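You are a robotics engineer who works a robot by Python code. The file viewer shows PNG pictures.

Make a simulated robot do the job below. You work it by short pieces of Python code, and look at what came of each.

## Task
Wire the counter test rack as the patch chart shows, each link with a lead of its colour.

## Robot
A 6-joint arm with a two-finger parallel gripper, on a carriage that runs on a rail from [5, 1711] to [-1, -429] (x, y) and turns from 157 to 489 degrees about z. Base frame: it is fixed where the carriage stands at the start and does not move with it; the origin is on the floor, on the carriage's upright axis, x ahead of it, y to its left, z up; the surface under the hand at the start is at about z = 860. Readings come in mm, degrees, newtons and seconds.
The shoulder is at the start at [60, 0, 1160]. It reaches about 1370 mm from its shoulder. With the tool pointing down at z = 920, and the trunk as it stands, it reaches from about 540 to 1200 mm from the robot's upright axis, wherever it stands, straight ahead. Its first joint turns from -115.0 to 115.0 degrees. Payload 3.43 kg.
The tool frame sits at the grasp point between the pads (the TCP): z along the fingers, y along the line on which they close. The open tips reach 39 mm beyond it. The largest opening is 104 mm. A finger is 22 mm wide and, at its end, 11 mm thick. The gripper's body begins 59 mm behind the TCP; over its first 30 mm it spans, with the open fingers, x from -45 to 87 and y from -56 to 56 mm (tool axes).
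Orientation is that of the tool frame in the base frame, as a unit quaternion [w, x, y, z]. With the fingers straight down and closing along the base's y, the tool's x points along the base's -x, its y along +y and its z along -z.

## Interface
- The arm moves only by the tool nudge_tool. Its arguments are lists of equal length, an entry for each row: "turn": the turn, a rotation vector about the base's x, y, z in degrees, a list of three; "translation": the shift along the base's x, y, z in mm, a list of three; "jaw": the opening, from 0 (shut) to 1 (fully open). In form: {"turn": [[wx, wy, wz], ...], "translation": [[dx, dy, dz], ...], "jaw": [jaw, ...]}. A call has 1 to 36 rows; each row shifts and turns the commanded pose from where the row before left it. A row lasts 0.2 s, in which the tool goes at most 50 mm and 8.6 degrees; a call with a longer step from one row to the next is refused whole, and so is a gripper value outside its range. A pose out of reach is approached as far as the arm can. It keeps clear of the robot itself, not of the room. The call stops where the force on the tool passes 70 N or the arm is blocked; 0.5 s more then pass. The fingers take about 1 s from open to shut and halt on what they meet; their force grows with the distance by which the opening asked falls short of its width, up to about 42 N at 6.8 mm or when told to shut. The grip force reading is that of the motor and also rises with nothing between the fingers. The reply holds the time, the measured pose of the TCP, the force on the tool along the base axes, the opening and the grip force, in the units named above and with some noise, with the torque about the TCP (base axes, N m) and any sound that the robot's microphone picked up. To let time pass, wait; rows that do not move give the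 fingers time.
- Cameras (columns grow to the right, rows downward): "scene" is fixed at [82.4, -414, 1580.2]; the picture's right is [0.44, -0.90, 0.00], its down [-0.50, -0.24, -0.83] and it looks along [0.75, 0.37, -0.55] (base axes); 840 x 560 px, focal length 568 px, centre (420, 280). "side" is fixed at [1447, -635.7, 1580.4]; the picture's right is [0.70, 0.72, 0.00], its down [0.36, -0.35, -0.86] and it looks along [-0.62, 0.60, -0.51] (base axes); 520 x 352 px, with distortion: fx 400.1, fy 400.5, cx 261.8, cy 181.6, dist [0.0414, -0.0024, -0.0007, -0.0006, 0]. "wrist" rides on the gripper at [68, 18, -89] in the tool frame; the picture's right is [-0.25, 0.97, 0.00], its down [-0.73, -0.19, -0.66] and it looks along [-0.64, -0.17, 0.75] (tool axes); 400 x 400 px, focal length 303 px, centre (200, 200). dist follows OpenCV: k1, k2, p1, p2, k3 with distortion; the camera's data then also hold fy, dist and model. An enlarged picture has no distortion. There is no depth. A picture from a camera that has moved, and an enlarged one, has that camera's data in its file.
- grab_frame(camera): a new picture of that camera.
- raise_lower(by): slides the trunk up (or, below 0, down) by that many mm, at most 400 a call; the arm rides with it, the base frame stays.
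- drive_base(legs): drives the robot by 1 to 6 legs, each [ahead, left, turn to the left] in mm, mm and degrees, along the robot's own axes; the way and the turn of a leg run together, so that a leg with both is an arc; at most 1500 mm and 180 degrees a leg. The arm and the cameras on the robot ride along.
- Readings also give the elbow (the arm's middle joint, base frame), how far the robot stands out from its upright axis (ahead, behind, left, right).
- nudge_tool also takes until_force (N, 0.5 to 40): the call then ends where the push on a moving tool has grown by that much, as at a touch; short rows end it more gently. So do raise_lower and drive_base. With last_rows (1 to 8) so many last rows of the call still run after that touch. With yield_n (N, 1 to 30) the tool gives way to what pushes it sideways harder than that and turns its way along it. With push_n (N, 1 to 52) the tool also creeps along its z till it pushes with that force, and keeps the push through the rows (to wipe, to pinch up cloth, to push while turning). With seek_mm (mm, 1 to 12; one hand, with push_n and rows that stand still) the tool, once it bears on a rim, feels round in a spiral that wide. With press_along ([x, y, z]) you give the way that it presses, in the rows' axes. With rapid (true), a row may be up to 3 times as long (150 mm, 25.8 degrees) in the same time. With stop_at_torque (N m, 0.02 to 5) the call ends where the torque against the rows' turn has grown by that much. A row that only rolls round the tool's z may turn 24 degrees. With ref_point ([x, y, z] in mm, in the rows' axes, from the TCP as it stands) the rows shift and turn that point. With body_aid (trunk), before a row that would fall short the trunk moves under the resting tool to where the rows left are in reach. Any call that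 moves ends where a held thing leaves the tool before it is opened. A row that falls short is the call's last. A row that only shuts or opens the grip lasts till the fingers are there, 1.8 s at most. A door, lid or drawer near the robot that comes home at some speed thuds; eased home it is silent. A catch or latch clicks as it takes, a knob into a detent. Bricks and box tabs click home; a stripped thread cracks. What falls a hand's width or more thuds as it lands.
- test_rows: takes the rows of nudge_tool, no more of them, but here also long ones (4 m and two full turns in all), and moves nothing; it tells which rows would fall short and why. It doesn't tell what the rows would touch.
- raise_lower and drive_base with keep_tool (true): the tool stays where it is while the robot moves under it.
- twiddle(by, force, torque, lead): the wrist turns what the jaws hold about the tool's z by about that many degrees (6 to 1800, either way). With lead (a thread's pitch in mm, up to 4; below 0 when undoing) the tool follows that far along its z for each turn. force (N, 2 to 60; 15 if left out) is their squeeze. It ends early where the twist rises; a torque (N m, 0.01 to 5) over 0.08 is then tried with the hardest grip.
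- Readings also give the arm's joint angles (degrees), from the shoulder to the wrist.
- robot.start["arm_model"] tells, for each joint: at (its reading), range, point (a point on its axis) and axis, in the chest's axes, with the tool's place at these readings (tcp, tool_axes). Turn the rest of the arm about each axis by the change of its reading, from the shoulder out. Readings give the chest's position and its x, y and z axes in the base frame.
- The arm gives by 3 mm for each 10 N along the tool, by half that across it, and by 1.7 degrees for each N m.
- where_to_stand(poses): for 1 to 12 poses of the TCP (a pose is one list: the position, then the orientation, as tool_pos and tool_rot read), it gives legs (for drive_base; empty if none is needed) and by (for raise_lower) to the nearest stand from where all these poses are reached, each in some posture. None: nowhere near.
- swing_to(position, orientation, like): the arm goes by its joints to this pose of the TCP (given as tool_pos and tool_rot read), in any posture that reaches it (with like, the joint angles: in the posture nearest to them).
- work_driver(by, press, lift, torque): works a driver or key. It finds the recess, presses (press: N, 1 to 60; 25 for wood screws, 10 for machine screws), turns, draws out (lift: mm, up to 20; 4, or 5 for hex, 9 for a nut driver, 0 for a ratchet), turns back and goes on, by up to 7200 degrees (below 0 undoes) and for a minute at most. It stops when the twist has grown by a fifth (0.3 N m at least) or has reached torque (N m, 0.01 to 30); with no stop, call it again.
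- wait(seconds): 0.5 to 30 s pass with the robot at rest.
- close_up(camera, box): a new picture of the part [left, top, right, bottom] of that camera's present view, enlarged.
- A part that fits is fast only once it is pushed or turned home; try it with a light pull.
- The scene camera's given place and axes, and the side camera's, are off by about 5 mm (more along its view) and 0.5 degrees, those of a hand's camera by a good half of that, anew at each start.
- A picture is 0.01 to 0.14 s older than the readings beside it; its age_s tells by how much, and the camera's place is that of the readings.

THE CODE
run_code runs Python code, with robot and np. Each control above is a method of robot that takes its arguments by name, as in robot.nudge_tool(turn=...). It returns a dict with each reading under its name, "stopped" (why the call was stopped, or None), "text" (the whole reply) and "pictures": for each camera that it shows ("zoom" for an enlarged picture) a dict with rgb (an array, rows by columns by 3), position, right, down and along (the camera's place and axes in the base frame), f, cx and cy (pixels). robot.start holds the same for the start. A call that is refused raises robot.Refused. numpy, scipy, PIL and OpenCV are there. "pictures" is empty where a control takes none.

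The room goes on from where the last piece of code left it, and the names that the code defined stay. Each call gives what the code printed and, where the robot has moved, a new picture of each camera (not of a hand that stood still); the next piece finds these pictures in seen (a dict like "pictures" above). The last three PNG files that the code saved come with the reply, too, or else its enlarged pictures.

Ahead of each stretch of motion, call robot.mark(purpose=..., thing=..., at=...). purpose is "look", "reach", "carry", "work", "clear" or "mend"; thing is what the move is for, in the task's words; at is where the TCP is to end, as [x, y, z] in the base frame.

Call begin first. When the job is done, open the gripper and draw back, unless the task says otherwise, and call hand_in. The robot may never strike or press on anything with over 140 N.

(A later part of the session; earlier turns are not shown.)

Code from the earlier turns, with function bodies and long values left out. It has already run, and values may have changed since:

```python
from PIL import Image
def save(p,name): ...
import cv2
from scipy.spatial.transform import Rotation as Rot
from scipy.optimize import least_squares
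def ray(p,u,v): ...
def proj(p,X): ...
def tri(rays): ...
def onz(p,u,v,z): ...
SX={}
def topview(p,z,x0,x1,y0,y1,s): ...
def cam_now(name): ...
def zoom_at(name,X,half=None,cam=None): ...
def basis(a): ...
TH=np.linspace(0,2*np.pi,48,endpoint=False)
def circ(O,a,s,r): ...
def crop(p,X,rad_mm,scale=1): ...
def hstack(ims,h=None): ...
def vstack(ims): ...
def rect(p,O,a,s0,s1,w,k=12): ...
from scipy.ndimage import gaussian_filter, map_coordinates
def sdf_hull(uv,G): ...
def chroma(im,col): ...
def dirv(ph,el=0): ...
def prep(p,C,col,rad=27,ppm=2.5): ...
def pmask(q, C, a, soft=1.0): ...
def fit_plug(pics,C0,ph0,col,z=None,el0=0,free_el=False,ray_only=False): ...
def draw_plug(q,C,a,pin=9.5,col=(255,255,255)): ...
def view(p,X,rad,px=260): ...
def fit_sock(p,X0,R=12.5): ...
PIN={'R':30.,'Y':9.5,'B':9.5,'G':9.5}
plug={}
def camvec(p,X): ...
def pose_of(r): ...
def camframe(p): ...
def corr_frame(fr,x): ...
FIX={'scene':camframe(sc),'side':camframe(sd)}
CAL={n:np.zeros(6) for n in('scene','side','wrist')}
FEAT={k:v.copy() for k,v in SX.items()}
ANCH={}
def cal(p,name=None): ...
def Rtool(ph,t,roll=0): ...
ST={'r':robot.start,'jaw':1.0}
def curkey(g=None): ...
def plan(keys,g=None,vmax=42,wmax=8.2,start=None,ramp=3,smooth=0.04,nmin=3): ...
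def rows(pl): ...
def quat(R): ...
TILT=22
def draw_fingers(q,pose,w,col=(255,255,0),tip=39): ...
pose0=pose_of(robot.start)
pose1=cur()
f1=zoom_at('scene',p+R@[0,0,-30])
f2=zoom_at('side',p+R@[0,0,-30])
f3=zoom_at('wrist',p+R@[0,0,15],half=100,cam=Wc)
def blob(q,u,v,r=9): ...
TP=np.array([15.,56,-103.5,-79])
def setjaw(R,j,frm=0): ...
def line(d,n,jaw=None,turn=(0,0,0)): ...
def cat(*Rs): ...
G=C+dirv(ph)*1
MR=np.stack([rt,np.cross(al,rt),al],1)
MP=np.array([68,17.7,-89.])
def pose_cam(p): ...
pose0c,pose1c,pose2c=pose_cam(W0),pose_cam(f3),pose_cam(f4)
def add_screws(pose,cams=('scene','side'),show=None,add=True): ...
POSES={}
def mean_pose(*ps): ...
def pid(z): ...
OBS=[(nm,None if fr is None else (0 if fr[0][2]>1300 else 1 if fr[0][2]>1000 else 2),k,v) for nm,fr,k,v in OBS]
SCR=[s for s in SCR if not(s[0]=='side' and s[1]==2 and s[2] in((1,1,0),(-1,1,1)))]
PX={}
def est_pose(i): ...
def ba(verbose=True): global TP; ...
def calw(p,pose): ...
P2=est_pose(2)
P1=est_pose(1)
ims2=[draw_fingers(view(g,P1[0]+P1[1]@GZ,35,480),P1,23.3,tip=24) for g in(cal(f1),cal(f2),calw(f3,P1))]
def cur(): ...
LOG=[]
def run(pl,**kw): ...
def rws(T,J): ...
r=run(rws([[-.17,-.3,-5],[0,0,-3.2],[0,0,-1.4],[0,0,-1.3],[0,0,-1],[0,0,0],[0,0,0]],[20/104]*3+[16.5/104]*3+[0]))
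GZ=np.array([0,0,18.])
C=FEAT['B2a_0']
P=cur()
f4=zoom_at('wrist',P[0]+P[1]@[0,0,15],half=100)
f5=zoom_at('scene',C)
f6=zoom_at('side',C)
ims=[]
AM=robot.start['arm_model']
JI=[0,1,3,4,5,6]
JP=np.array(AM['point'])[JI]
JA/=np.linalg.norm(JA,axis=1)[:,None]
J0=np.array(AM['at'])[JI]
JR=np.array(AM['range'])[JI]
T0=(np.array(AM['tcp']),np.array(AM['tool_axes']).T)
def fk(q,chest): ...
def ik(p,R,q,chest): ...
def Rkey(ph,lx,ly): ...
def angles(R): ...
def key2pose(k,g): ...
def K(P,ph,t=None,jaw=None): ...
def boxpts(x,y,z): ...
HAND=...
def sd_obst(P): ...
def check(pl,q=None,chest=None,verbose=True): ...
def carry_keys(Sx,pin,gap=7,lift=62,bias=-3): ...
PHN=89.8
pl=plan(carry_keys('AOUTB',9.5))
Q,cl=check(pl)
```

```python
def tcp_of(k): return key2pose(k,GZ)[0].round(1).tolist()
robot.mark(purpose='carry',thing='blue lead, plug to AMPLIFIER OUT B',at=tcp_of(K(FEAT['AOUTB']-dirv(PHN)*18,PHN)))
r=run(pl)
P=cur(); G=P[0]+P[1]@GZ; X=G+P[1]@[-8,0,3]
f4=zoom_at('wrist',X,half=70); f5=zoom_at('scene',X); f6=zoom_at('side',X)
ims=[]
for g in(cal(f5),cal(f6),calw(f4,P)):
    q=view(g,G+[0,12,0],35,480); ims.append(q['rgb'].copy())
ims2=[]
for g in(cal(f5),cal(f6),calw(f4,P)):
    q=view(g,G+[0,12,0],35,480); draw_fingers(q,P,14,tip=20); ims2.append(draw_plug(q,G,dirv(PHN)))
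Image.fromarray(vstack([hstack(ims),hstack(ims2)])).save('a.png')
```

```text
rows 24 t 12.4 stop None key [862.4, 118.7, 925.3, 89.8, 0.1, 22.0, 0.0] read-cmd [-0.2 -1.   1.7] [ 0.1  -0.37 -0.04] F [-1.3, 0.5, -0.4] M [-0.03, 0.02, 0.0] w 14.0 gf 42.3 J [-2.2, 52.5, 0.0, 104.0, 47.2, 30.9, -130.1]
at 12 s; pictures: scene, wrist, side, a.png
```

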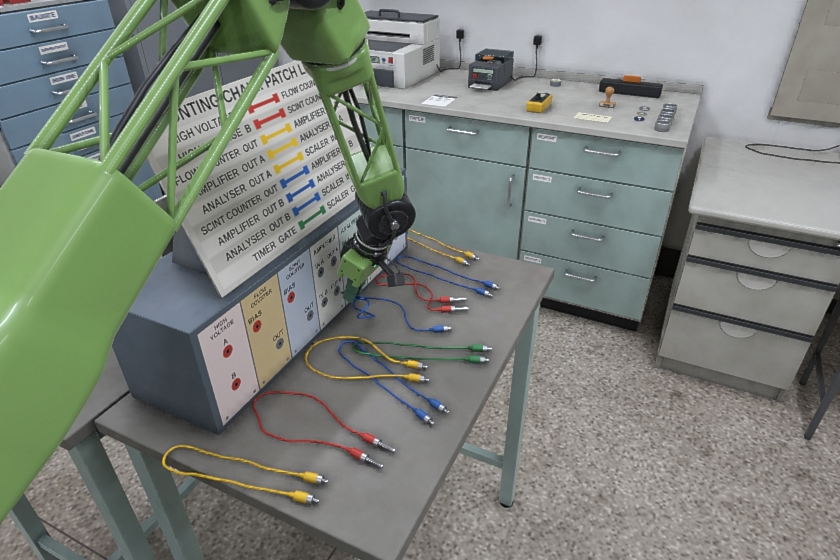

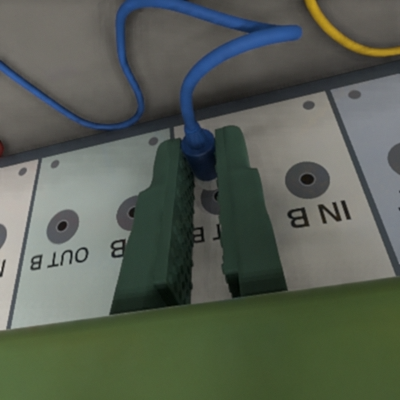

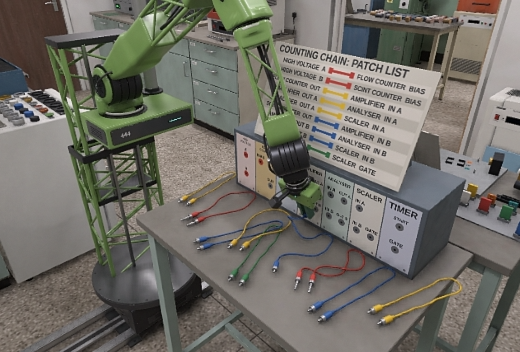

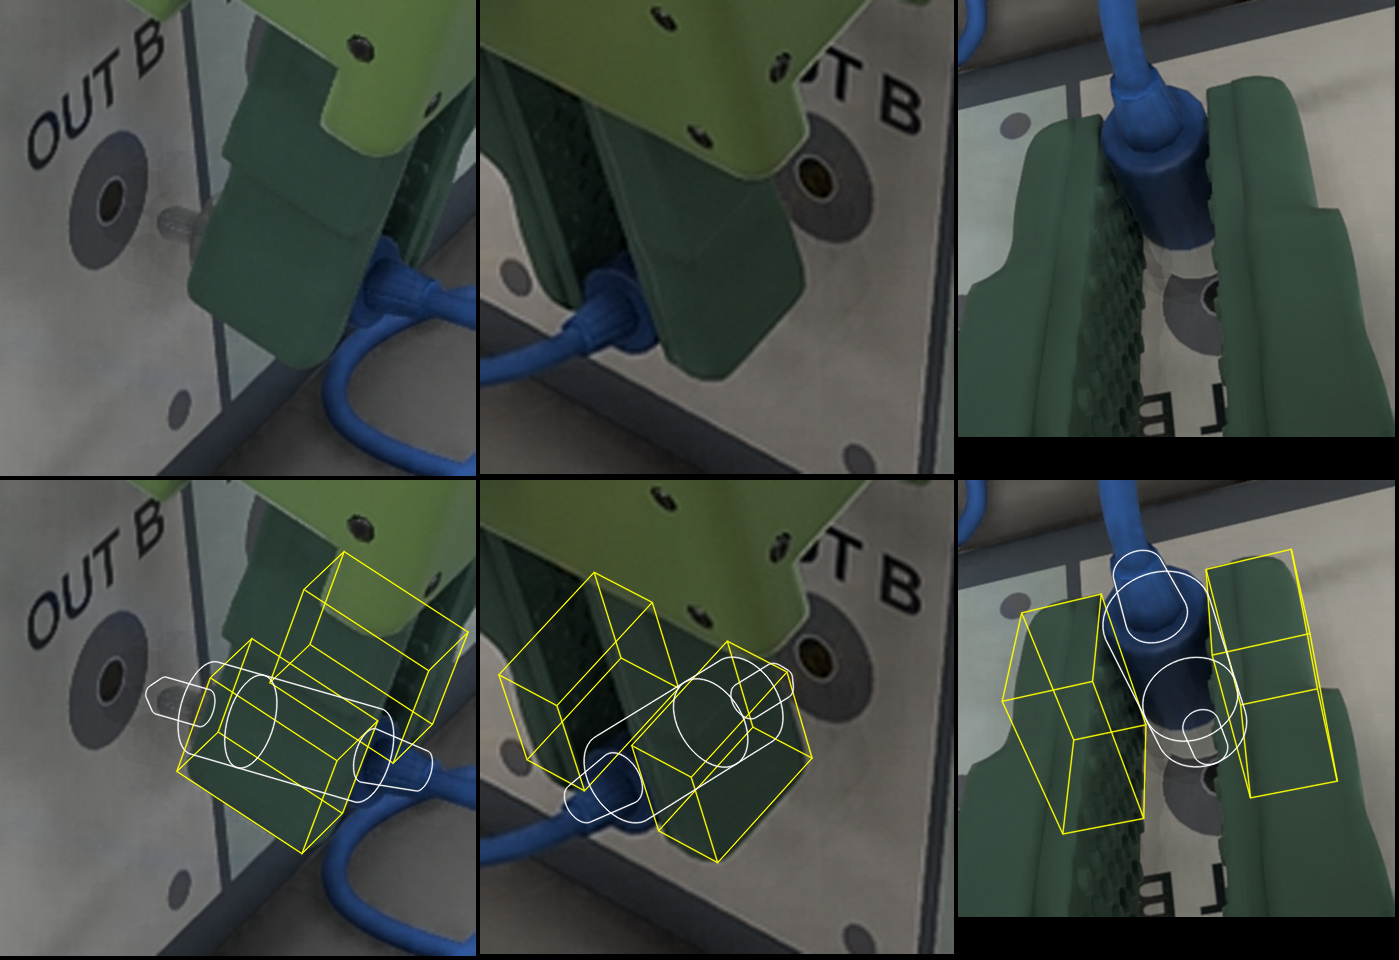

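```python
def obs_screws(pose,cams=('scene','side')):
    out=[]; ims=[]
    for nm in cams:
        o=FIX[nm][0]; ol=pose[1].T@(o-pose[0]); sy=np.sign(ol[1]); X=pose[0]+pose[1]@[0,sy*56,-91]
        if abs(ol[1])/np.linalg.norm(ol)<.35: continue
        z=cal(zoom_at(nm,X)); k=8; A,B=np.meshgrid(np.arange(-26,26,1/k),np.arange(-114,-68,1/k))
        W=pose[0]+np.stack([A,0*A+sy*TP[1],B],-1)@pose[1].T; uv=(proj(z,W)-.5).astype(np.float32)
        im=cv2.remap(np.asarray(z['rgb']).astype(np.uint8),uv[...,0],uv[...,1],cv2.INTER_CUBIC)
        g=im[...,1].astype(np.float32); T=np.zeros((57,57),np.float32); cv2.circle(T,(28,28),17,-1,-1); T=gaussian_filter(T,2)
        m=cv2.matchTemplate(g,T,cv2.TM_CCOEFF_NORMED)
        for sx in(-1,1):
            for j in(0,1):
                u0=int((sx*TP[0]+26)*k)-28; v0=int((TP[2+j]+114)*k)-28; w=m[max(v0-40,0):v0+41,max(u0-40,0):u0+41]; i=np.unravel_index(w.argmax(),w.shape)
                v,u=i[0]+max(v0-40,0)+28,i[1]+max(u0-40,0)+28
                if w.max()>.8: out.append((nm,(sx,sy,j),camvec(z,W[v,u]))); cv2.circle(im,(int(u),int(v)),22,(255,0,0),1)
        ims.append(im)
    return out,ims
def obs_socks(pose,names):
    out=[]; Wf=cam_now('wrist')
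    for n in names:
        p=calw(zoom_at('wrist',FEAT[n],half=55,cam=Wf),pose); X,e=fit_sock(p,FEAT[n],R=12); print(n,(X-FEAT[n]).round(2),round(e,1)); out.append((n,camvec(p,X),e))
    return out
def new_pose(socks,scr=True):
    i=max(POSES)+1; POSES[i]=mean_pose(pose_of(ST['r']),pose_cam(cam_now('wrist')))
    if scr:
        o,ims=obs_screws(POSES[i]); SCR.extend([(nm,i,k,v) for nm,k,v in o]); print('screws',[(a,b) for a,b,c in o])
    OBS.extend([('wrist',i,n,v) for n,v,e in obs_socks(POSES[i],socks)])
    return i,ims
i,ims=new_pose(['AINB','NOUTB']); Image.fromarray(hstack(ims)).save('b.png')
e=ba(); print(e[-2:])
for n in ['B2b_0','HVB','AOUTB','TGATE']: print(n,FEAT[n].round(2))
P=est_pose(i); print('est',(P[0]+P[1]@GZ).round(2),np.round(angles(P[1]),2),'cmd',curkey().round(2))
def sideview(p,P,k=10):
    # resample on the hand's mid-plane; columns along the plug, rows downward
    a=P[1]@[-np.cos(np.radians(TILT)),0,np.sin(np.radians(TILT))]; dn=P[1]@[np.sin(np.radians(TILT)),0,np.cos(np.radians(TILT))]; G=P[0]+P[1]@GZ
    S,T=np.meshgrid(np.arange(-28,56,1/k),np.arange(-14,14,1/k)); uv=(proj(p,G+S[...,None]*a+T[...,None]*dn)-.5).astype(np.float32)
    im=cv2.remap(np.asarray(p['rgb']).astype(np.uint8),uv[...,0],uv[...,1],cv2.INTER_CUBIC); im=np.clip(im*1.6,0,255).astype(np.uint8)
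    for s in range(-25,56,5): cv2.line(im,((s+28)*k,0),((s+28)*k,8),(255,255,255),1); cv2.putText(im,str(s),((s+28)*k-8,22),0,.4,(255,255,255),1)
    for s in range(0,84*k,10): im[14*k,s:s+3]=(255,255,0)
    return im
G=P[0]+P[1]@GZ; ims=[]
for g in(cal(f5),cal(f6),calw(f4,P)):
    q=view(g,G+[0,10,0],32,480); q['rgb']=np.clip(q['rgb']*1.6,0,255).astype(np.uint8); draw_fingers(q,P,14,tip=20); ims.append(draw_plug(q,G,dirv(PHN)))
Image.fromarray(vstack([hstack(ims),sideview(cal(f5),P)])).save('a.png')
```

```text
screws [('scene', (-1, np.float64(1.0), 0)), ('scene', (-1, np.float64(1.0), 1)), ('scene', (1, np.float64(1.0), 0)), ('scene', (1, np.float64(1.0), 1)), ('side', (-1, np.float64(-1.0), 0)), ('side', (-1, np.float64(-1.0), 1)), ('side', (1, np.float64(-1.0), 0)), ('side', (1, np.float64(-1.0), 1))]
AINB [-0.44  0.    1.22] 14.9
NOUTB [0.08 0.   1.1 ] 12.6
scene [ 7.54  4.6   7.49  0.31 -0.25  0.49] rms 0.03 max 0.06
side [ 0.35 -0.45  4.57  0.17 -0.01  0.13] rms 0.07 max 0.15
wrist [-1.21 -0.71  0.13  0.05 -0.16 -0.03] rms 0.09 max 0.23
screws [  15.    56.1 -103.   -78.5] [0.02 0.04 0.06 0.05 0.04 0.05 0.04 0.06 0.04 0.03]
{0: [0.02, 0.07, 0.23, -0.02, -0.01, 0.0], 1: [0.2, -0.15, -0.21, 0.01, 0.02, -0.02], 2: [-0.84, -0.16, 0.8, -0.01, -0.01, -0.01], 3: [0.47, 0.32, -0.64, -0.02, 0.02, 0.02]}
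sigma socket [0.43 0.43 1.03]
[0.08293839 0.05385664]
B2b_0 [908.45 -44.5  867.09]
HVB [564.42 153.71 924.96]
AOUTB [862.23 152.99 924.93]
TGATE [1116.12  152.36  924.94]
est [862.81 118.15 925.5 ] [89.83  0.45 22.13] cmd [862.41 118.68 925.28  89.8    0.08  22.     0.  ]
at 12 s; pictures: b.png, a.png
```

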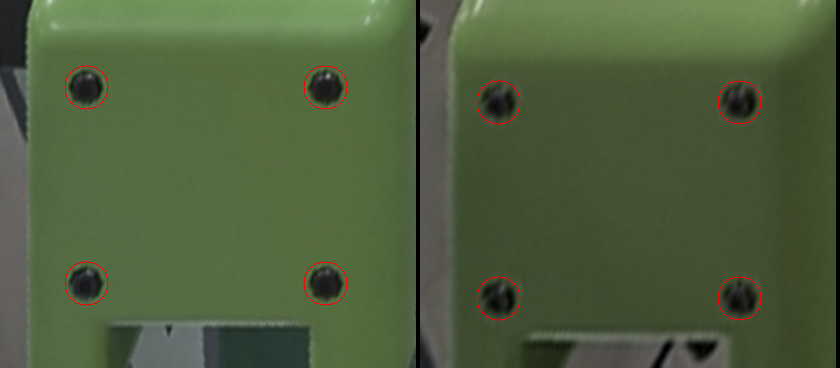

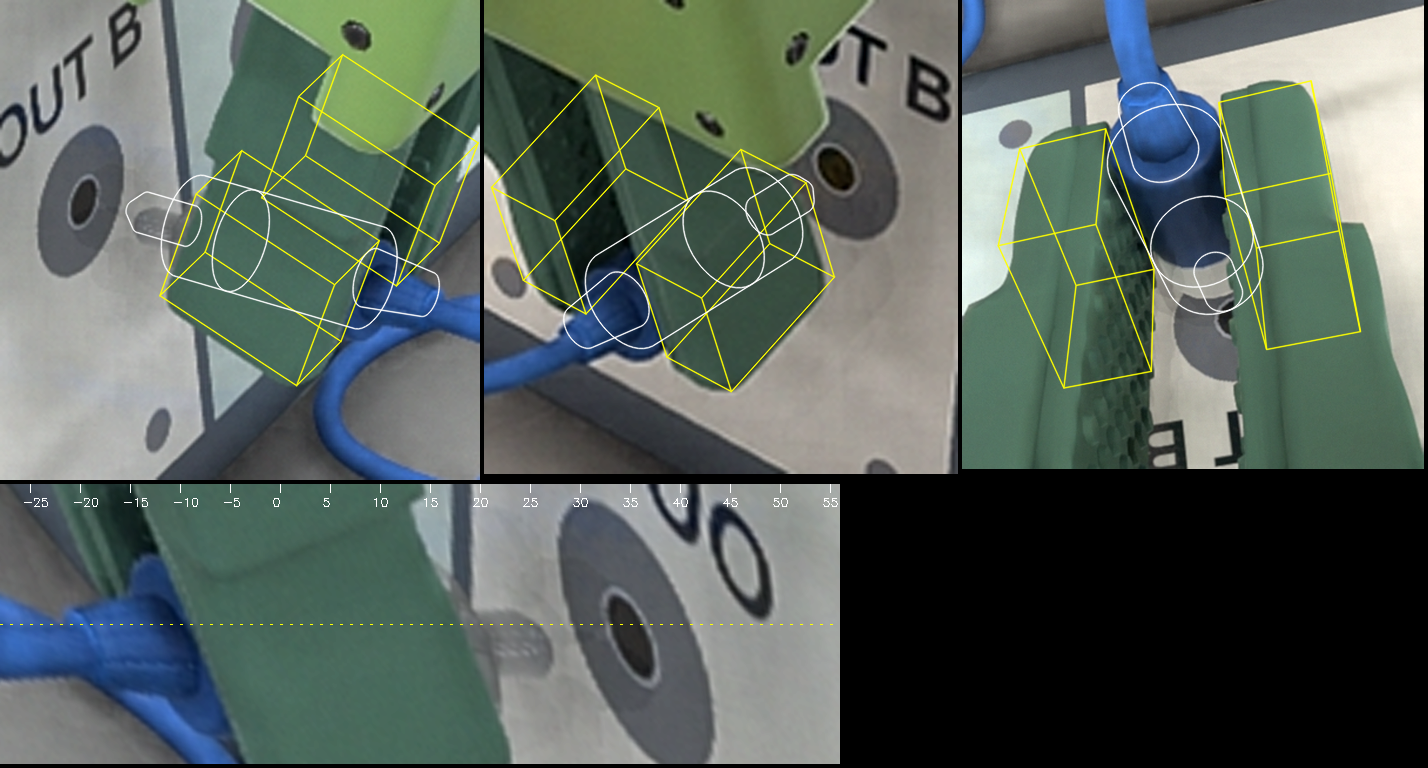

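```python
ST['pose']=(P[0],ST['pose'][1]@np.eye(3)); ST['pose']=P
n=dirv(PHN); robot.mark(purpose='work',thing='blue lead, plug into AMPLIFIER OUT B',at=(P[0]+n*18+[0,0,1.7]).tolist())
T=[n*3+[-.45,0,1.2],n*3+[-.2,0,.5]]+[n*s for s in(2,2,2,2,1.5,1.5,1,1,1,1)]
r=run(rws(T,[0]*len(T)),until_force=12); print(r['text'])
def vis_pose(P=None):
    # hand pose from the screws alone, rotation from the readings
    P=P or mean_pose(pose_of(ST['r']),pose_cam(cam_now('wrist'))); o,_=obs_screws(P); fr={n:corr_frame(FIX[n],CAL[n]) for n in FIX}
    def f(x):
        R=Rot.from_rotvec(np.radians(x[3:])).as_matrix()@P[1]
        return np.concatenate([np.cross(P[0]+x[:3]+R@[sx*TP[0],sy*TP[1],TP[2+k]]-fr[nm][0],fr[nm][1]@v)/.1 for nm,(sx,sy,k),v in o]+[x[:3]/.7,x[3:]/.05])
    s=least_squares(f,np.zeros(6),loss='soft_l1',f_scale=2); x=s.x
    print('vis',len(o),x.round(2),'res',np.abs(s.fun[:-6]).max().round(1) if o else None)
    return P[0]+x[:3],Rot.from_rotvec(np.radians(x[3:])).as_matrix()@P[1]
P=vis_pose(); G=P[0]+P[1]@GZ; print(G.round(2),np.round(angles(P[1]),2))
f5=zoom_at('scene',G); Image.fromarray(sideview(cal(f5),P)).save('a.png')
```

```text
rows 12 t 15.2 stop stopped in row 11: the force on the tool changed by as much as was asked; the commanded pose now lies on the row's line, as far along as the tool got key [863.1, 134.9, 927.4, 89.8, 0.6, 21.8, 0.0] read-cmd [ 0.8 -4.2  0.2] [-0.36 -0.13 -0.11] F [0.3, 2.8, 0.2] M [0.07, 0.02, -0.03] w 14.0 gf 41.7 J [-3.4, 52.3, 0.0, 104.0, 47.1, 30.4, -128.8]
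time: 15.2
tool_pos: [862.9, 128.2, 944.1]
tool_rot: [0.137, -0.693, 0.696, 0.13]
wrist_force: [0.3, 2.8, 0.2]
moment: [0.07, 0.02, -0.03]
grip_width: 14.0
grip_force: 41.7
joint angles: [-3.4, 52.3, 0.0, 104.0, 47.1, 30.4, -128.8]
elbow: [631.0, 30.9, 1544.0]
joints allow a turn about the tool's z of: [300.0, -40.0]
trunk travel left (down, up): [-775.0, 215.0]
robot x, y, heading: [-0.3, -4.2, 0.0]
stands out: [935.0, 247.0, 1941.0, 660.0]
chest position: [-1.0, 0.6, 1158.2]
chest axes: [[1.0, 0.0008, 0.0], [-0.0008, 1.0, -0.0001], [0.0, 0.0001, 1.0]]
stopped in row 11: the force on the tool changed by as much as was asked; the commanded pose now lies on the row's line, as far along as the tool got
vis 8 [-0.55 -0.52  0.47  0.01  0.   -0.01] res 0.6
[862.15 134.11 927.4 ] [89.75  0.57 21.8 ]
at 15 s; pictures: scene, wrist, side, a.png
```

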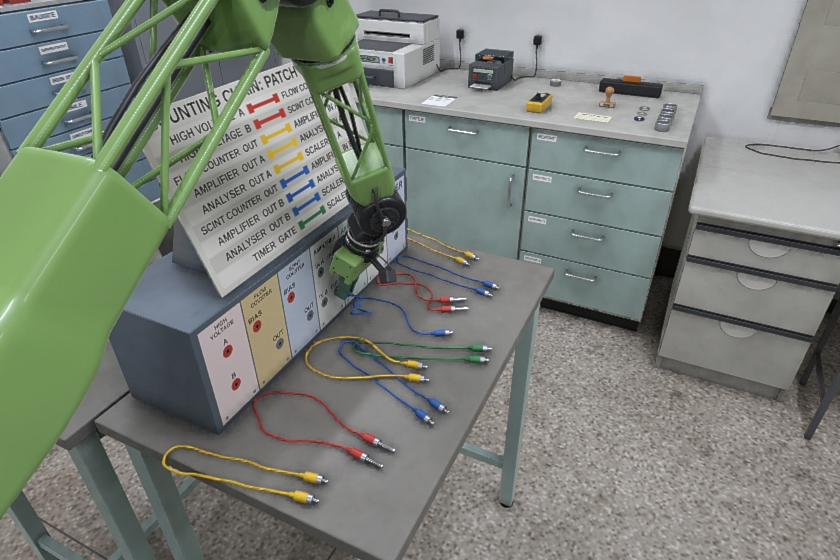

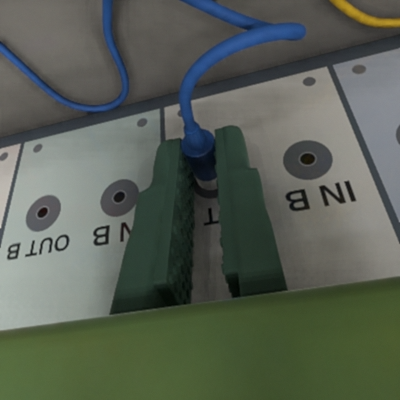

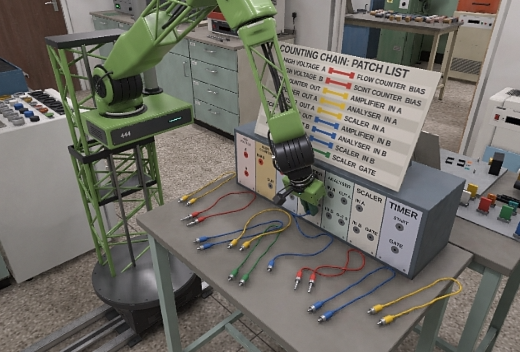

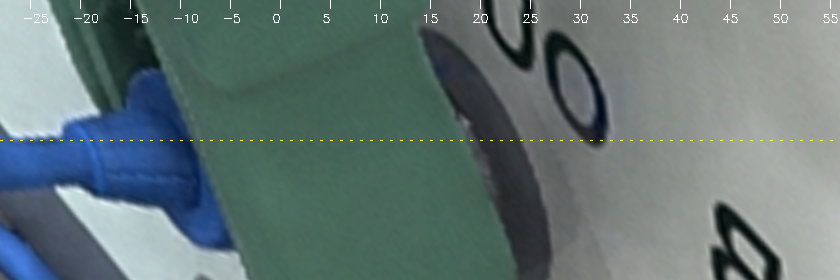

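```python
ST['pose']=P
T=[n*s for s in(1.5,1.5,1,1,1,.7,.7)]
r=run(rws(T+[[0,0,0]]*2,[0]*(len(T)+2))); print(r['text'])
P=vis_pose(); G=P[0]+P[1]@GZ; print(G.round(2),np.round(angles(P[1]),2))
f5=zoom_at('scene',G); f6=zoom_at('side',G); Image.fromarray(vstack([sideview(cal(f5),P),sideview(cal(f6),P)])).save('a.png')
```

```text
rows 9 t 17.0 stop None key [861.7, 135.8, 926.7, 90.1, 0.3, 21.8, 0.0] read-cmd [-0.4 -5.7 -0.7] [0.04 0.12 0.36] F [-0.2, -12.3, -1.3] M [-0.23, 0.02, 0.0] w 14.0 gf 41.6 J [-3.6, 52.3, 0.0, 103.9, 46.7, 30.5, -128.4]
   mean force: [-0.36, -11.71, -0.43]
   heard: snap
time: 17.0
tool_pos: [861.6, 129.1, 943.4]
tool_rot: [-0.136, 0.695, -0.694, -0.132]
wrist_force: [-0.2, -12.3, -1.3]
mean force: [-0.36, -11.71, -0.43]
moment: [-0.23, 0.02, 0.0]
grip_width: 14.0
grip_force: 41.6
joint angles: [-3.6, 52.3, 0.0, 103.9, 46.7, 30.5, -128.4]
elbow: [635.0, 36.6, 1545.1]
joints allow a turn about the tool's z of: [300.0, -40.0]
trunk travel left (down, up): [-775.0, 215.0]
robot x, y, heading: [-0.3, -4.4, 0.0]
stands out: [936.0, 247.0, 1942.0, 659.0]
chest position: [-1.0, -0.2, 1158.2]
chest axes: [[1.0, -0.0003, 0.0], [0.0003, 1.0, 0.0004], [0.0, -0.0004, 1.0]]
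heard: snap
vis 8 [ 0.16  0.18  0.94 -0.02  0.01 -0.  ] res 0.8
[862.01 136.03 927.46] [89.94  0.31 21.85]
at 17 s; pictures: scene, wrist, side, a.png
```

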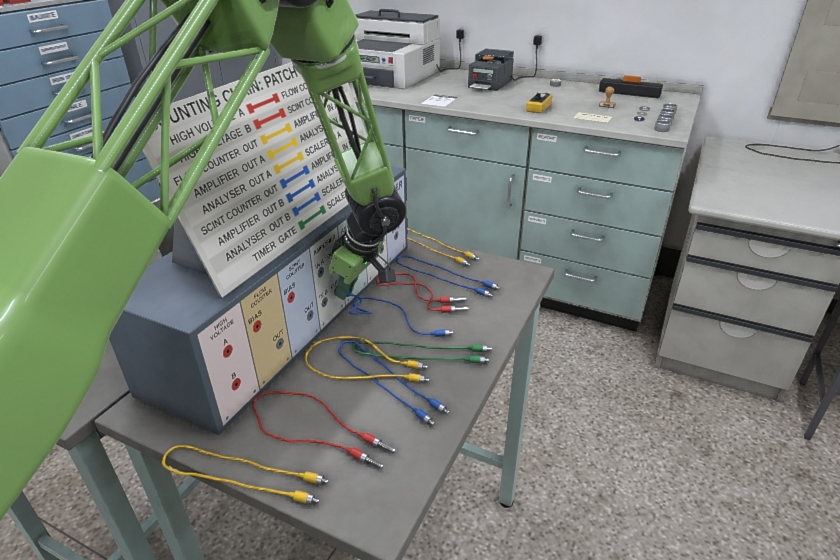

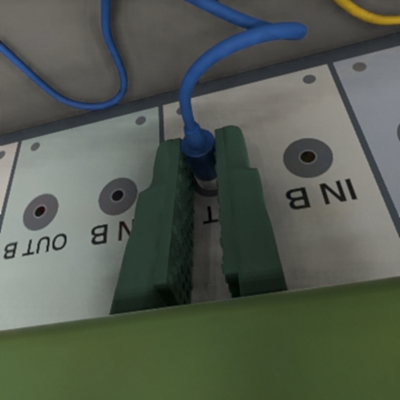

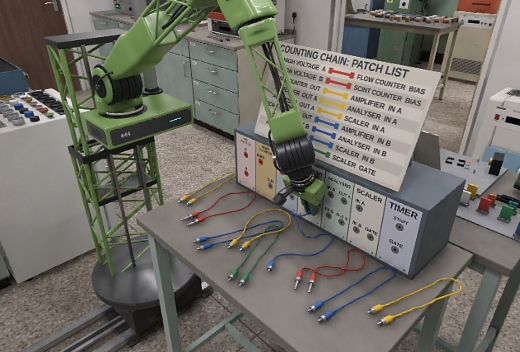

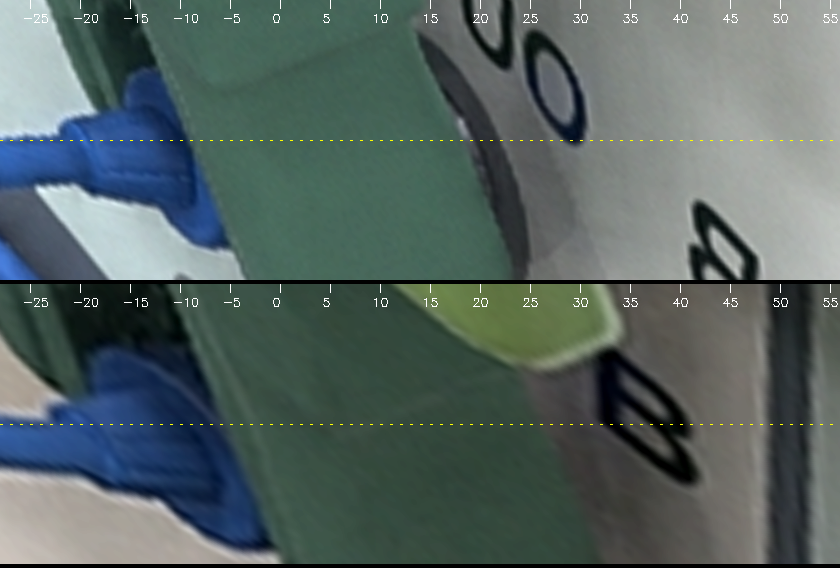

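```python
GZ=np.array([0,0,20.5]); ZP=FEAT['B2b_0'][2]
loose={k:[FEAT[k+'_0'].copy(),v[1]] for k,v in plug.items()}; loose['B2b'][1]=-74.3
def locate(k,cams=('scene','side'),C=None,ph=None,free=False,name='b.png'):
    C=loose[k][0] if C is None else np.array(C,float); ph=loose[k][1] if ph is None else ph
    ps=[cal(zoom_at(nm,C)) if nm!='wrist' else calw(zoom_at('wrist',C,half=60),cur()) for nm in cams]
    C2,ph2,el,e=fit_plug(ps,C,ph,k[0],z=None if free else ZP,free_el=free)
    if np.linalg.norm(C2-C)>3 or abs(ph2-ph)>8: C2,ph2,el,e=fit_plug(ps,C2,ph2,k[0],z=None if free else ZP,el0=el,free_el=free)
    print(k,C2.round(2),round(ph2,1),round(el,1),'res',round(e,3),'moved',(C2-loose[k][0]).round(1)); loose[k]=[C2,ph2]
    im=hstack([draw_plug(view(p,C2,50,450),C2,dirv(ph2,el),PIN[k[0]]) for p in ps]); Image.fromarray(im).save(name); return im
def overview(name='c.png'):
    a=robot.close_up(camera='scene',box=[190,210,520,480])['pictures']['zoom']; save(a,name); return cal(a,'scene')
locate('B2b'); ov=overview()
```

```text
B2b [893.74 -61.93 867.09] -60.3 0 res 0.089 moved [-14.7 -17.4   0. ]
at 17 s; pictures: b.png, c.png
```

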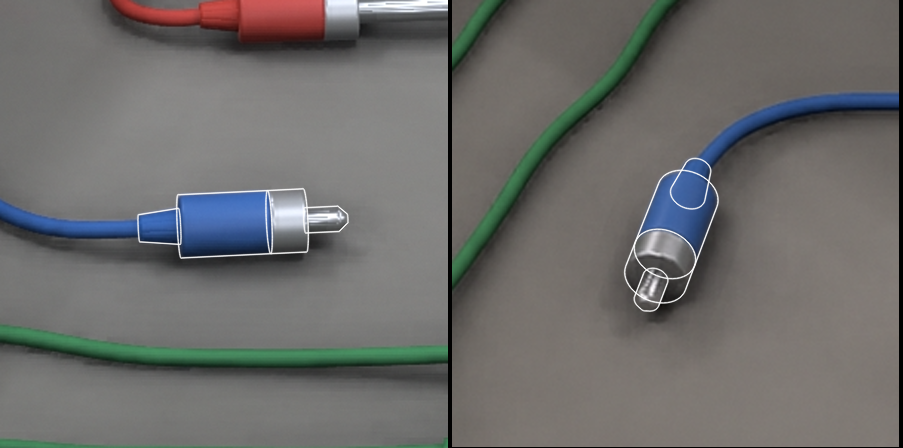

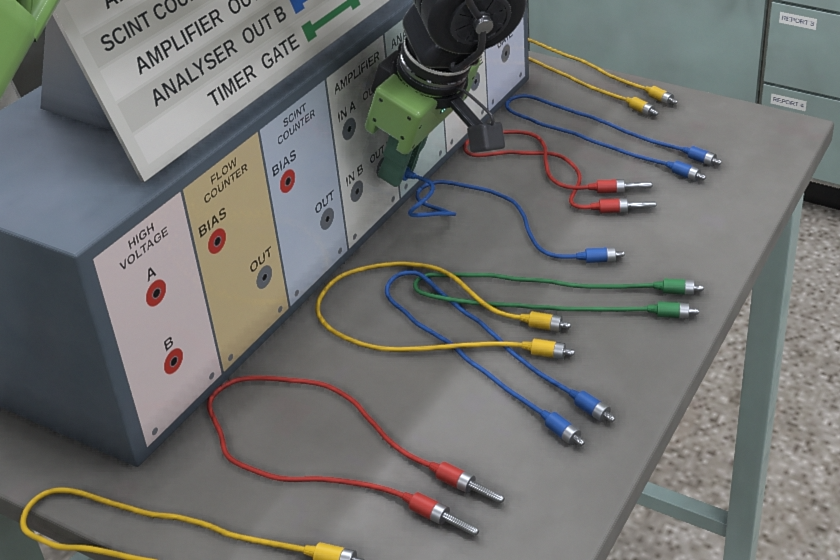

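```python
JO=20/104
def reach_keys(k0,C,ph,t=None,hover=11,bias=-3,lean=None):
    kE=K(np.array(C)+[0,0,hover],ph,t,JO)
    if lean is not None: kE[4:6]=lean
    k0=np.array(k0); k0[6]=JO; R=Rkey(*k0[3:6]); k1=k0.copy(); k1[:3]-=R[:,2]*24
    ztop=k1[2]+14; zh=C[2]+55
    def mix(s,so,z,b=0):
        k=k1+(kE-k1)*so; k[:2]=k1[:2]+(kE[:2]-k1[:2])*s; k[2]=z; k[4]+=b; return k
    return [k1,mix(.2,.14,ztop,bias*.4),mix(.66,.5,max(ztop-.3*(ztop-zh),zh+25),bias),mix(.96,.88,zh,bias*.4),mix(1,1,C[2]+hover+14),kE]
def release_and_reach(k,back,**kw):
    C,ph=loose[k]; n=dirv(PHN); k0=curkey(); k0[:3]-=n*back; k0[6]=JO
    pl=plan(reach_keys(k0,C,ph,**kw),start=k0); check(pl); R=rows(pl); R['jaw']=[JO]*len(R['jaw'])
    return rws([-n*back,[0,0,0]],[0,JO]),R
ST['pose']=(P[0]+n*4.6,Rkey(89.85,.4,22.1)); ST['pose']=key2pose(np.r_[G+n*4.6,89.85,.4,22.1,0],GZ) if False else ST['pose']
Gc=P[0]+P[1]@GZ+n*4.6; ST['pose']=key2pose(np.r_[Gc,89.85,.4,22.1,0],GZ)
A,B=release_and_reach('B2b',4.4); print(robot.test_rows(**cat(A,B))['text'])
robot.mark(purpose='reach',thing='blue lead, second plug',at=tcp_of(K(loose['B2b'][0],loose['B2b'][1])))
r=run(cat(A,B))
def at_hover(k,cams=('scene','side')):
    P=vis_pose(); print('vis-cmd',(P[0]+P[1]@GZ-curkey()[:3]).round(2),(np.array(angles(P[1]))-curkey()[3:6]).round(2)); ST['pose']=P
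    C,ph=loose[k]; w=calw(zoom_at('wrist',C,half=85),P); C2,ph2,_,e=fit_plug([w],C,ph,k[0],z=C[2]); print('wrist fit',(C2-C).round(2),round(ph2-ph,1),round(e,3),'G-C',(curkey()[:3]-C2).round(2))
    ims=[]
    for g in [cal(zoom_at(nm,C)) for nm in cams]+[w]:
        q=view(g,C+[0,0,5],35,420); ims.append(draw_plug(q,C2,dirv(ph2),PIN[k[0]]))
    Image.fromarray(hstack(ims)).save('a.png'); return C2,ph2
C2,ph2=at_hover('B2b')
```

```text
n 23 ikerr 0.01 margin [109.  67.  42.  97.  83.  43.] maxstep [ 0.8  1.3  0.4  8.1  0.8 15.8] min|J5| 20.8 clear [  5.  67. 105.] at [0 0 0] end [ -1.  55. 105. -67.  21. 125.]
every row is in reach
rows 25 t 22.8 stop None key [893.7, -61.9, 878.1, -60.3, 10.9, -19.1, 0.2] read-cmd [ 0.4 -0.7 -0.8] [-0.14  0.11  0.21] F [0.9, -0.8, 0.1] M [0.01, 0.02, 0.01] w 19.8 gf 0.1 J [-1.0, 55.3, 0.0, 105.3, -67.4, 20.8, 125.1]
vis 4 [ 0.03 -0.4   0.05  0.02  0.01 -0.  ] res 0.8
vis-cmd [ 0.16 -0.61 -0.64] [ 0.3   0.   -0.05]
wrist fit [0.2  0.92 0.  ] -0.4 0.146 G-C [-0.04 -1.53 10.36]
at 23 s; pictures: scene, wrist, side, a.png
```

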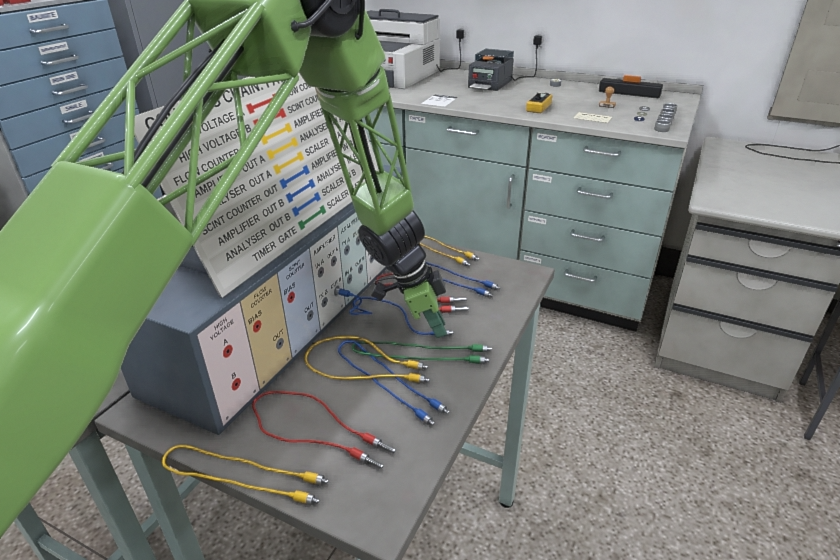

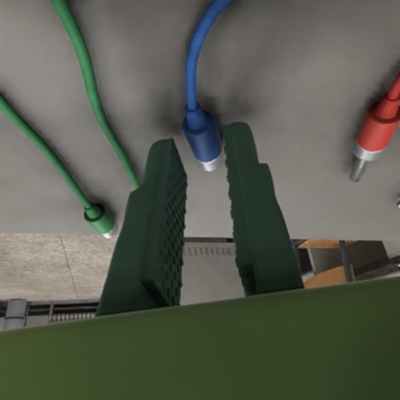

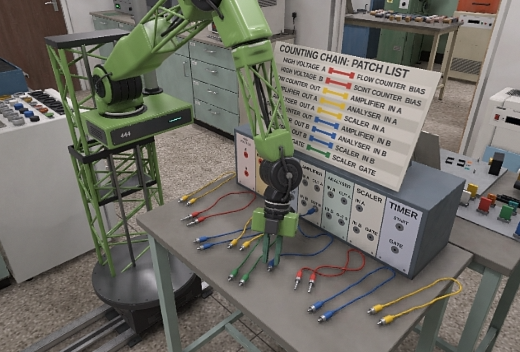

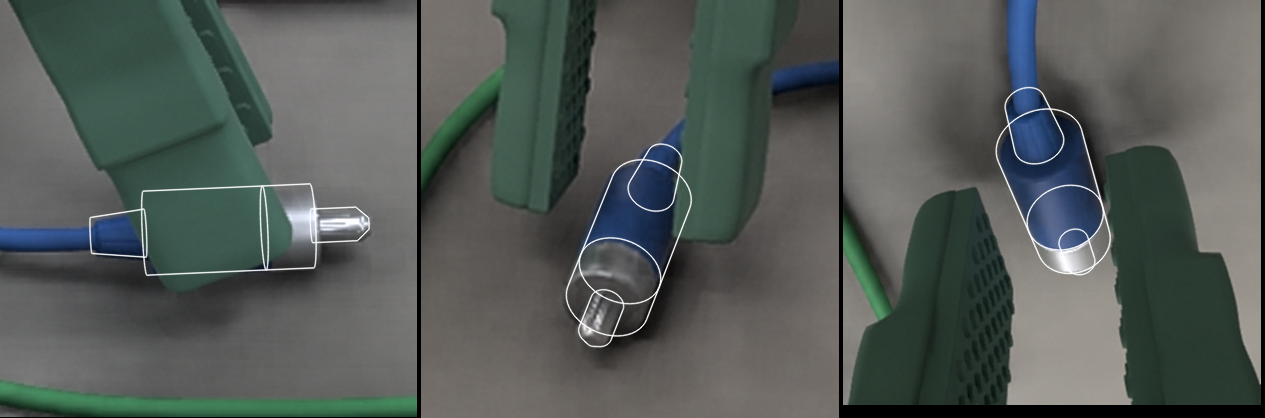

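```python
def grasp(C,ph=None,dz=-0.8,fw=0.):
    k=curkey(); d=np.array(C)+dirv(k[3])*fw+[0,0,dz]-k[:3]; h=np.array([d[0],d[1],0]); z=np.array([0,0,d[2]])
    T=[h*.8+z*.4,h*.2+z*.33,z*.18,z*.09,[0,0,0]]; R=rws(T,[ST['jaw']]*4+[0])
    if ph is not None: R['turn'][0]=[0,0,float(ph-k[3])]
    r=run(R); assert r['stopped'] is None and 11.5<r['grip_width']<15.5, 'grip'
    return r
LABEL=dict(HVA='HIGH VOLTAGE A',HVB='HIGH VOLTAGE B',FBIAS='FLOW COUNTER BIAS',FOUT='FLOW COUNTER OUT',SBIAS='SCINT COUNTER BIAS',SOUT='SCINT COUNTER OUT',AINA='AMPLIFIER IN A',AOUTA='AMPLIFIER OUT A',AINB='AMPLIFIER IN B',AOUTB='AMPLIFIER OUT B',NINA='ANALYSER IN A',NOUTA='ANALYSER OUT A',NINB='ANALYSER IN B',NOUTB='ANALYSER OUT B',CINA='SCALER IN A',CINB='SCALER IN B',CGATE='SCALER GATE',TGATE='TIMER GATE')
COL=dict(R='red',Y='yellow',B='blue',G='green')
def carry(k,S,pl=None,**kw):
    pl=pl or plan(carry_keys(S,PIN[k[0]],**kw)); Q,cl=check(pl); assert cl.min()>8
    robot.mark(purpose='carry',thing=f'{COL[k[0]]} lead, plug to {LABEL[S]}',at=tcp_of(K(FEAT[S]-dirv(PHN)*17,PHN)))
    R=rows(pl); R['jaw']=[0]*len(R['jaw']); return run(R)
def at_socket(k,S):
    global f4,f5,f6
    P=vis_pose(); print('vis-cmd',(P[0]+P[1]@GZ-curkey()[:3]).round(2),(np.array(angles(P[1]))-curkey()[3:6]).round(2)); ST['pose']=P
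    G=P[0]+P[1]@GZ; print('socket-G',(FEAT[S]-G).round(2),np.round(angles(P[1]),2)); X=G+dirv(PHN)*(8+PIN[k[0]]/2)
    f4=calw(zoom_at('wrist',G+dirv(PHN)*5,half=60),P); f5=cal(zoom_at('scene',X)); f6=cal(zoom_at('side',X))
    a=P[1]@[-np.cos(np.radians(TILT)),0,np.sin(np.radians(TILT))]
    q=view(f4,G+a*3,24,564); q['rgb']=np.clip(q['rgb']*1.6,0,255).astype(np.uint8); draw_plug(q,G-a*1,a,PIN[k[0]])
    Image.fromarray(hstack([vstack([sideview(f5,P),sideview(f6,P)]),q['rgb']])).save('a.png')
grasp((C2+loose['B2b'][0])/2); carry('B2b','NINB'); at_socket('B2b','NINB')
```

```text
rows 5 t 24.1 stop None key [893.8, -61.5, 866.3, -60.0, 10.9, -19.2, 0.0] read-cmd [-0.2  0.6  2. ] [-0.03  0.02 -0.06] F [-0.6, -0.7, 0.0] M [-0.02, -0.03, -0.04] w 13.6 gf 40.3 J [-1.1, 56.2, 0.0, 105.1, -68.7, 20.6, 126.6]
n 22 ikerr 0.01 margin [110.  70.  42.  95.  80.  46.] maxstep [ 0.8  1.1  0.7  8.9  1.2 16.8] min|J5| 19.9 clear [ 24.  78. 112.] at [22  0  0] end [  -2.   54.   97.   41.   35. -123.]
rows 22 t 29.0 stop None key [910.1, 118.3, 924.9, 89.8, 0.1, 22.0, 0.0] read-cmd [ 0.6  1.2 -0.5] [-0.06  0.14 -0.1 ] F [0.1, -0.1, 0.4] M [0.0, 0.01, 0.04] w 14.0 gf 41.9 J [-2.1, 54.4, 0.0, 96.8, 40.6, 35.1, -122.5]
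vis 8 [-0.86 -0.77  0.74  0.01  0.02 -0.01] res 0.4
vis-cmd [-1.03 -0.28  0.42] [-0.21 -0.15  0.  ]
socket-G [ 1.15 34.78 -0.42] [89.59 -0.08 22.  ]
at 29 s; pictures: scene, wrist, side, a.png
```

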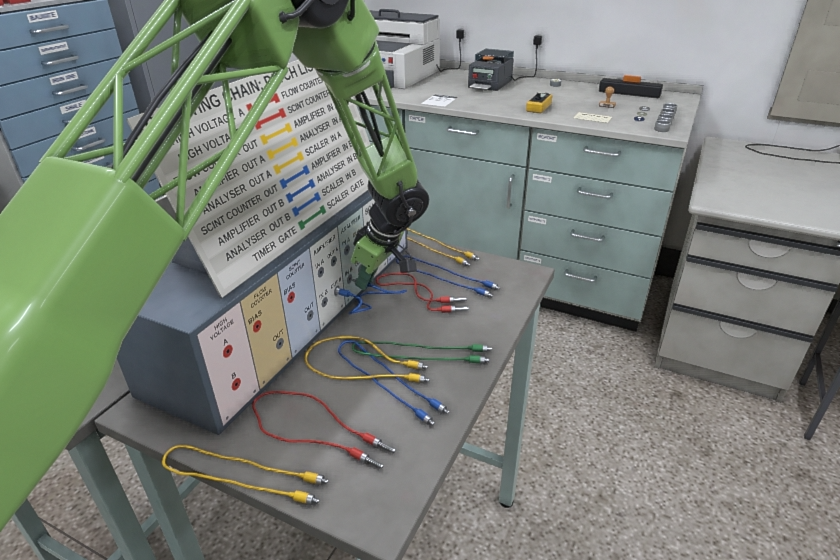

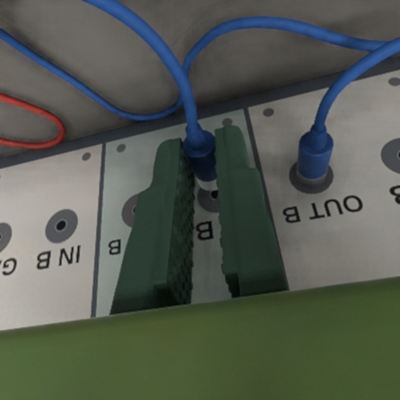

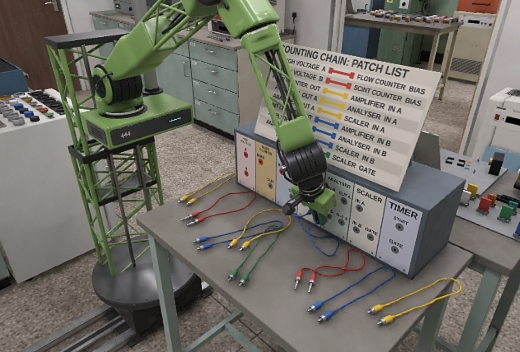

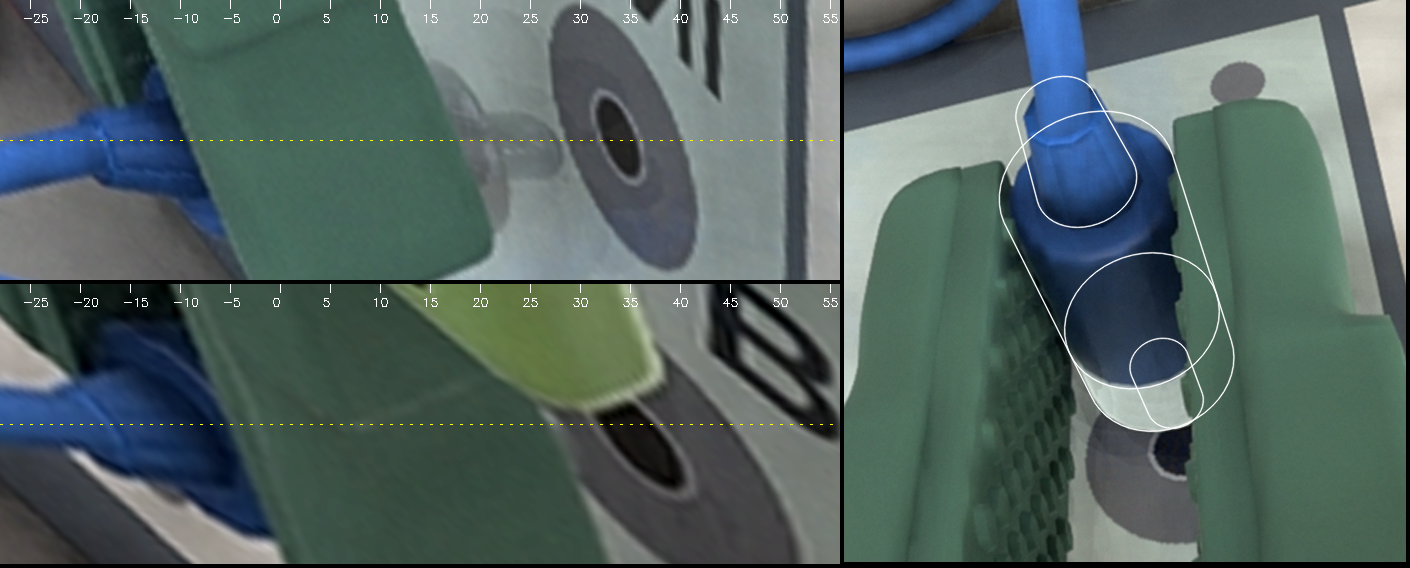

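```python
def insert(k,S,face,down,over=5.0,side=0.,pitch=0.):
    # face: collar face ahead of G along the plug; down: pin tip below G's line; pitch: plug's nose-down angle in the hand
    P=cur(); G=P[0]+P[1]@GZ; n=dirv(PHN); pin=PIN[k[0]]; c,s=np.cos(np.radians(TILT)),np.sin(np.radians(TILT))
    a=P[1]@[-c,0,s]; dn=P[1]@[s,0,c]; tip=G+a*(face+pin)+dn*down+P[1][:,1]*side
    ax=a*np.cos(np.radians(pitch))+dn*np.sin(np.radians(pitch)); w=np.cross(ax,n); w=w/np.linalg.norm(w)*np.degrees(np.arcsin(np.linalg.norm(w)))
    if np.linalg.norm(w)<.8: w=w*0
    Q=Rot.from_rotvec(np.radians(w)); tip2=P[0]+Q.apply(tip-P[0]); d=FEAT[S]-tip2; gap=d@n; lat=d-gap*n; L=gap+pin-.4+over
    print('gap',round(gap,1),'lateral',lat.round(2),'turn',w.round(1))
    st=[min(3,gap*.4),min(3,gap*.35)]; rest=L-sum(st); tail=[2,1.5,1]; m=int(np.ceil((rest-4.5)/(3.2 if pin<20 else 4.5))); st+=[(rest-4.5)/m]*m+tail
    T=[n*x for x in st]; T[0]=T[0]+lat*.75; T[1]=T[1]+lat*.25; R=rws(T,[0]*len(T)); R['turn'][0]=(w*.75).tolist(); R['turn'][1]=(w*.25).tolist()
    robot.mark(purpose='work',thing=f'{COL[k[0]]} lead, plug into {LABEL[S]}',at=(P[0]+lat+n*(L-over)).round(1).tolist())
    r=run0(R,until_force=28); cmd=cur()
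    V=vis_pose(); Gv=V[0]+V[1]@GZ; back=(cmd[0]+cmd[1]@GZ-Gv)@n
    print('collar gap',round((FEAT[S]-Gv)@n-face,2),'overtravel',round(back,2),'lat',(Gv-(cmd[0]+cmd[1]@GZ)+n*back).round(2)); ST['back']=back; return r
def run0(R,**kw):
    p,Rm=ST['pose']; r=run(R,**kw)
    if not r['stopped']:
        p=p+np.sum(R['translation'],0)
        for w in R['turn']: Rm=Rot.from_rotvec(np.radians(w)).as_matrix()@Rm
        ST['pose']=(p,Rm)
    return r
r=insert('B2b','NINB',18.4,.6)
im=vstack([locate('B3a'),locate('B3b')]); Image.fromarray(im).save('b.png'); ov=overview()
```

```text
gap 6.9 lateral [ 0.95 -0.    0.18] turn [ 0. -0.  0.]
rows 9 t 31.0 stop None key [910.1, 139.0, 925.5, 89.6, -0.1, 22.0, 0.0] read-cmd [-0.4 -4.6 -0.2] [-0.4   0.22  0.21] F [-3.6, -14.2, -1.4] M [-0.3, 0.05, 0.16] w 13.4 gf 42.0 J [-3.3, 54.5, 0.0, 96.4, 40.0, 34.8, -120.7]
   heard: snap
vis 8 [ 0.41  0.11  0.85 -0.   -0.01  0.02] res 0.5
collar gap -0.31 overtravel 4.29 lat [-0.27  0.    0.3 ]
B3a [1063.91  -84.96  867.09] -99.3 0 res 0.07 moved [ 0.  -0.1 -0.1]
B3b [1097.46  -90.38  867.09] -99.3 0 res 0.067 moved [ 0.1 -0.  -0. ]
at 31 s; pictures: scene, wrist, side, b.png, c.png
```

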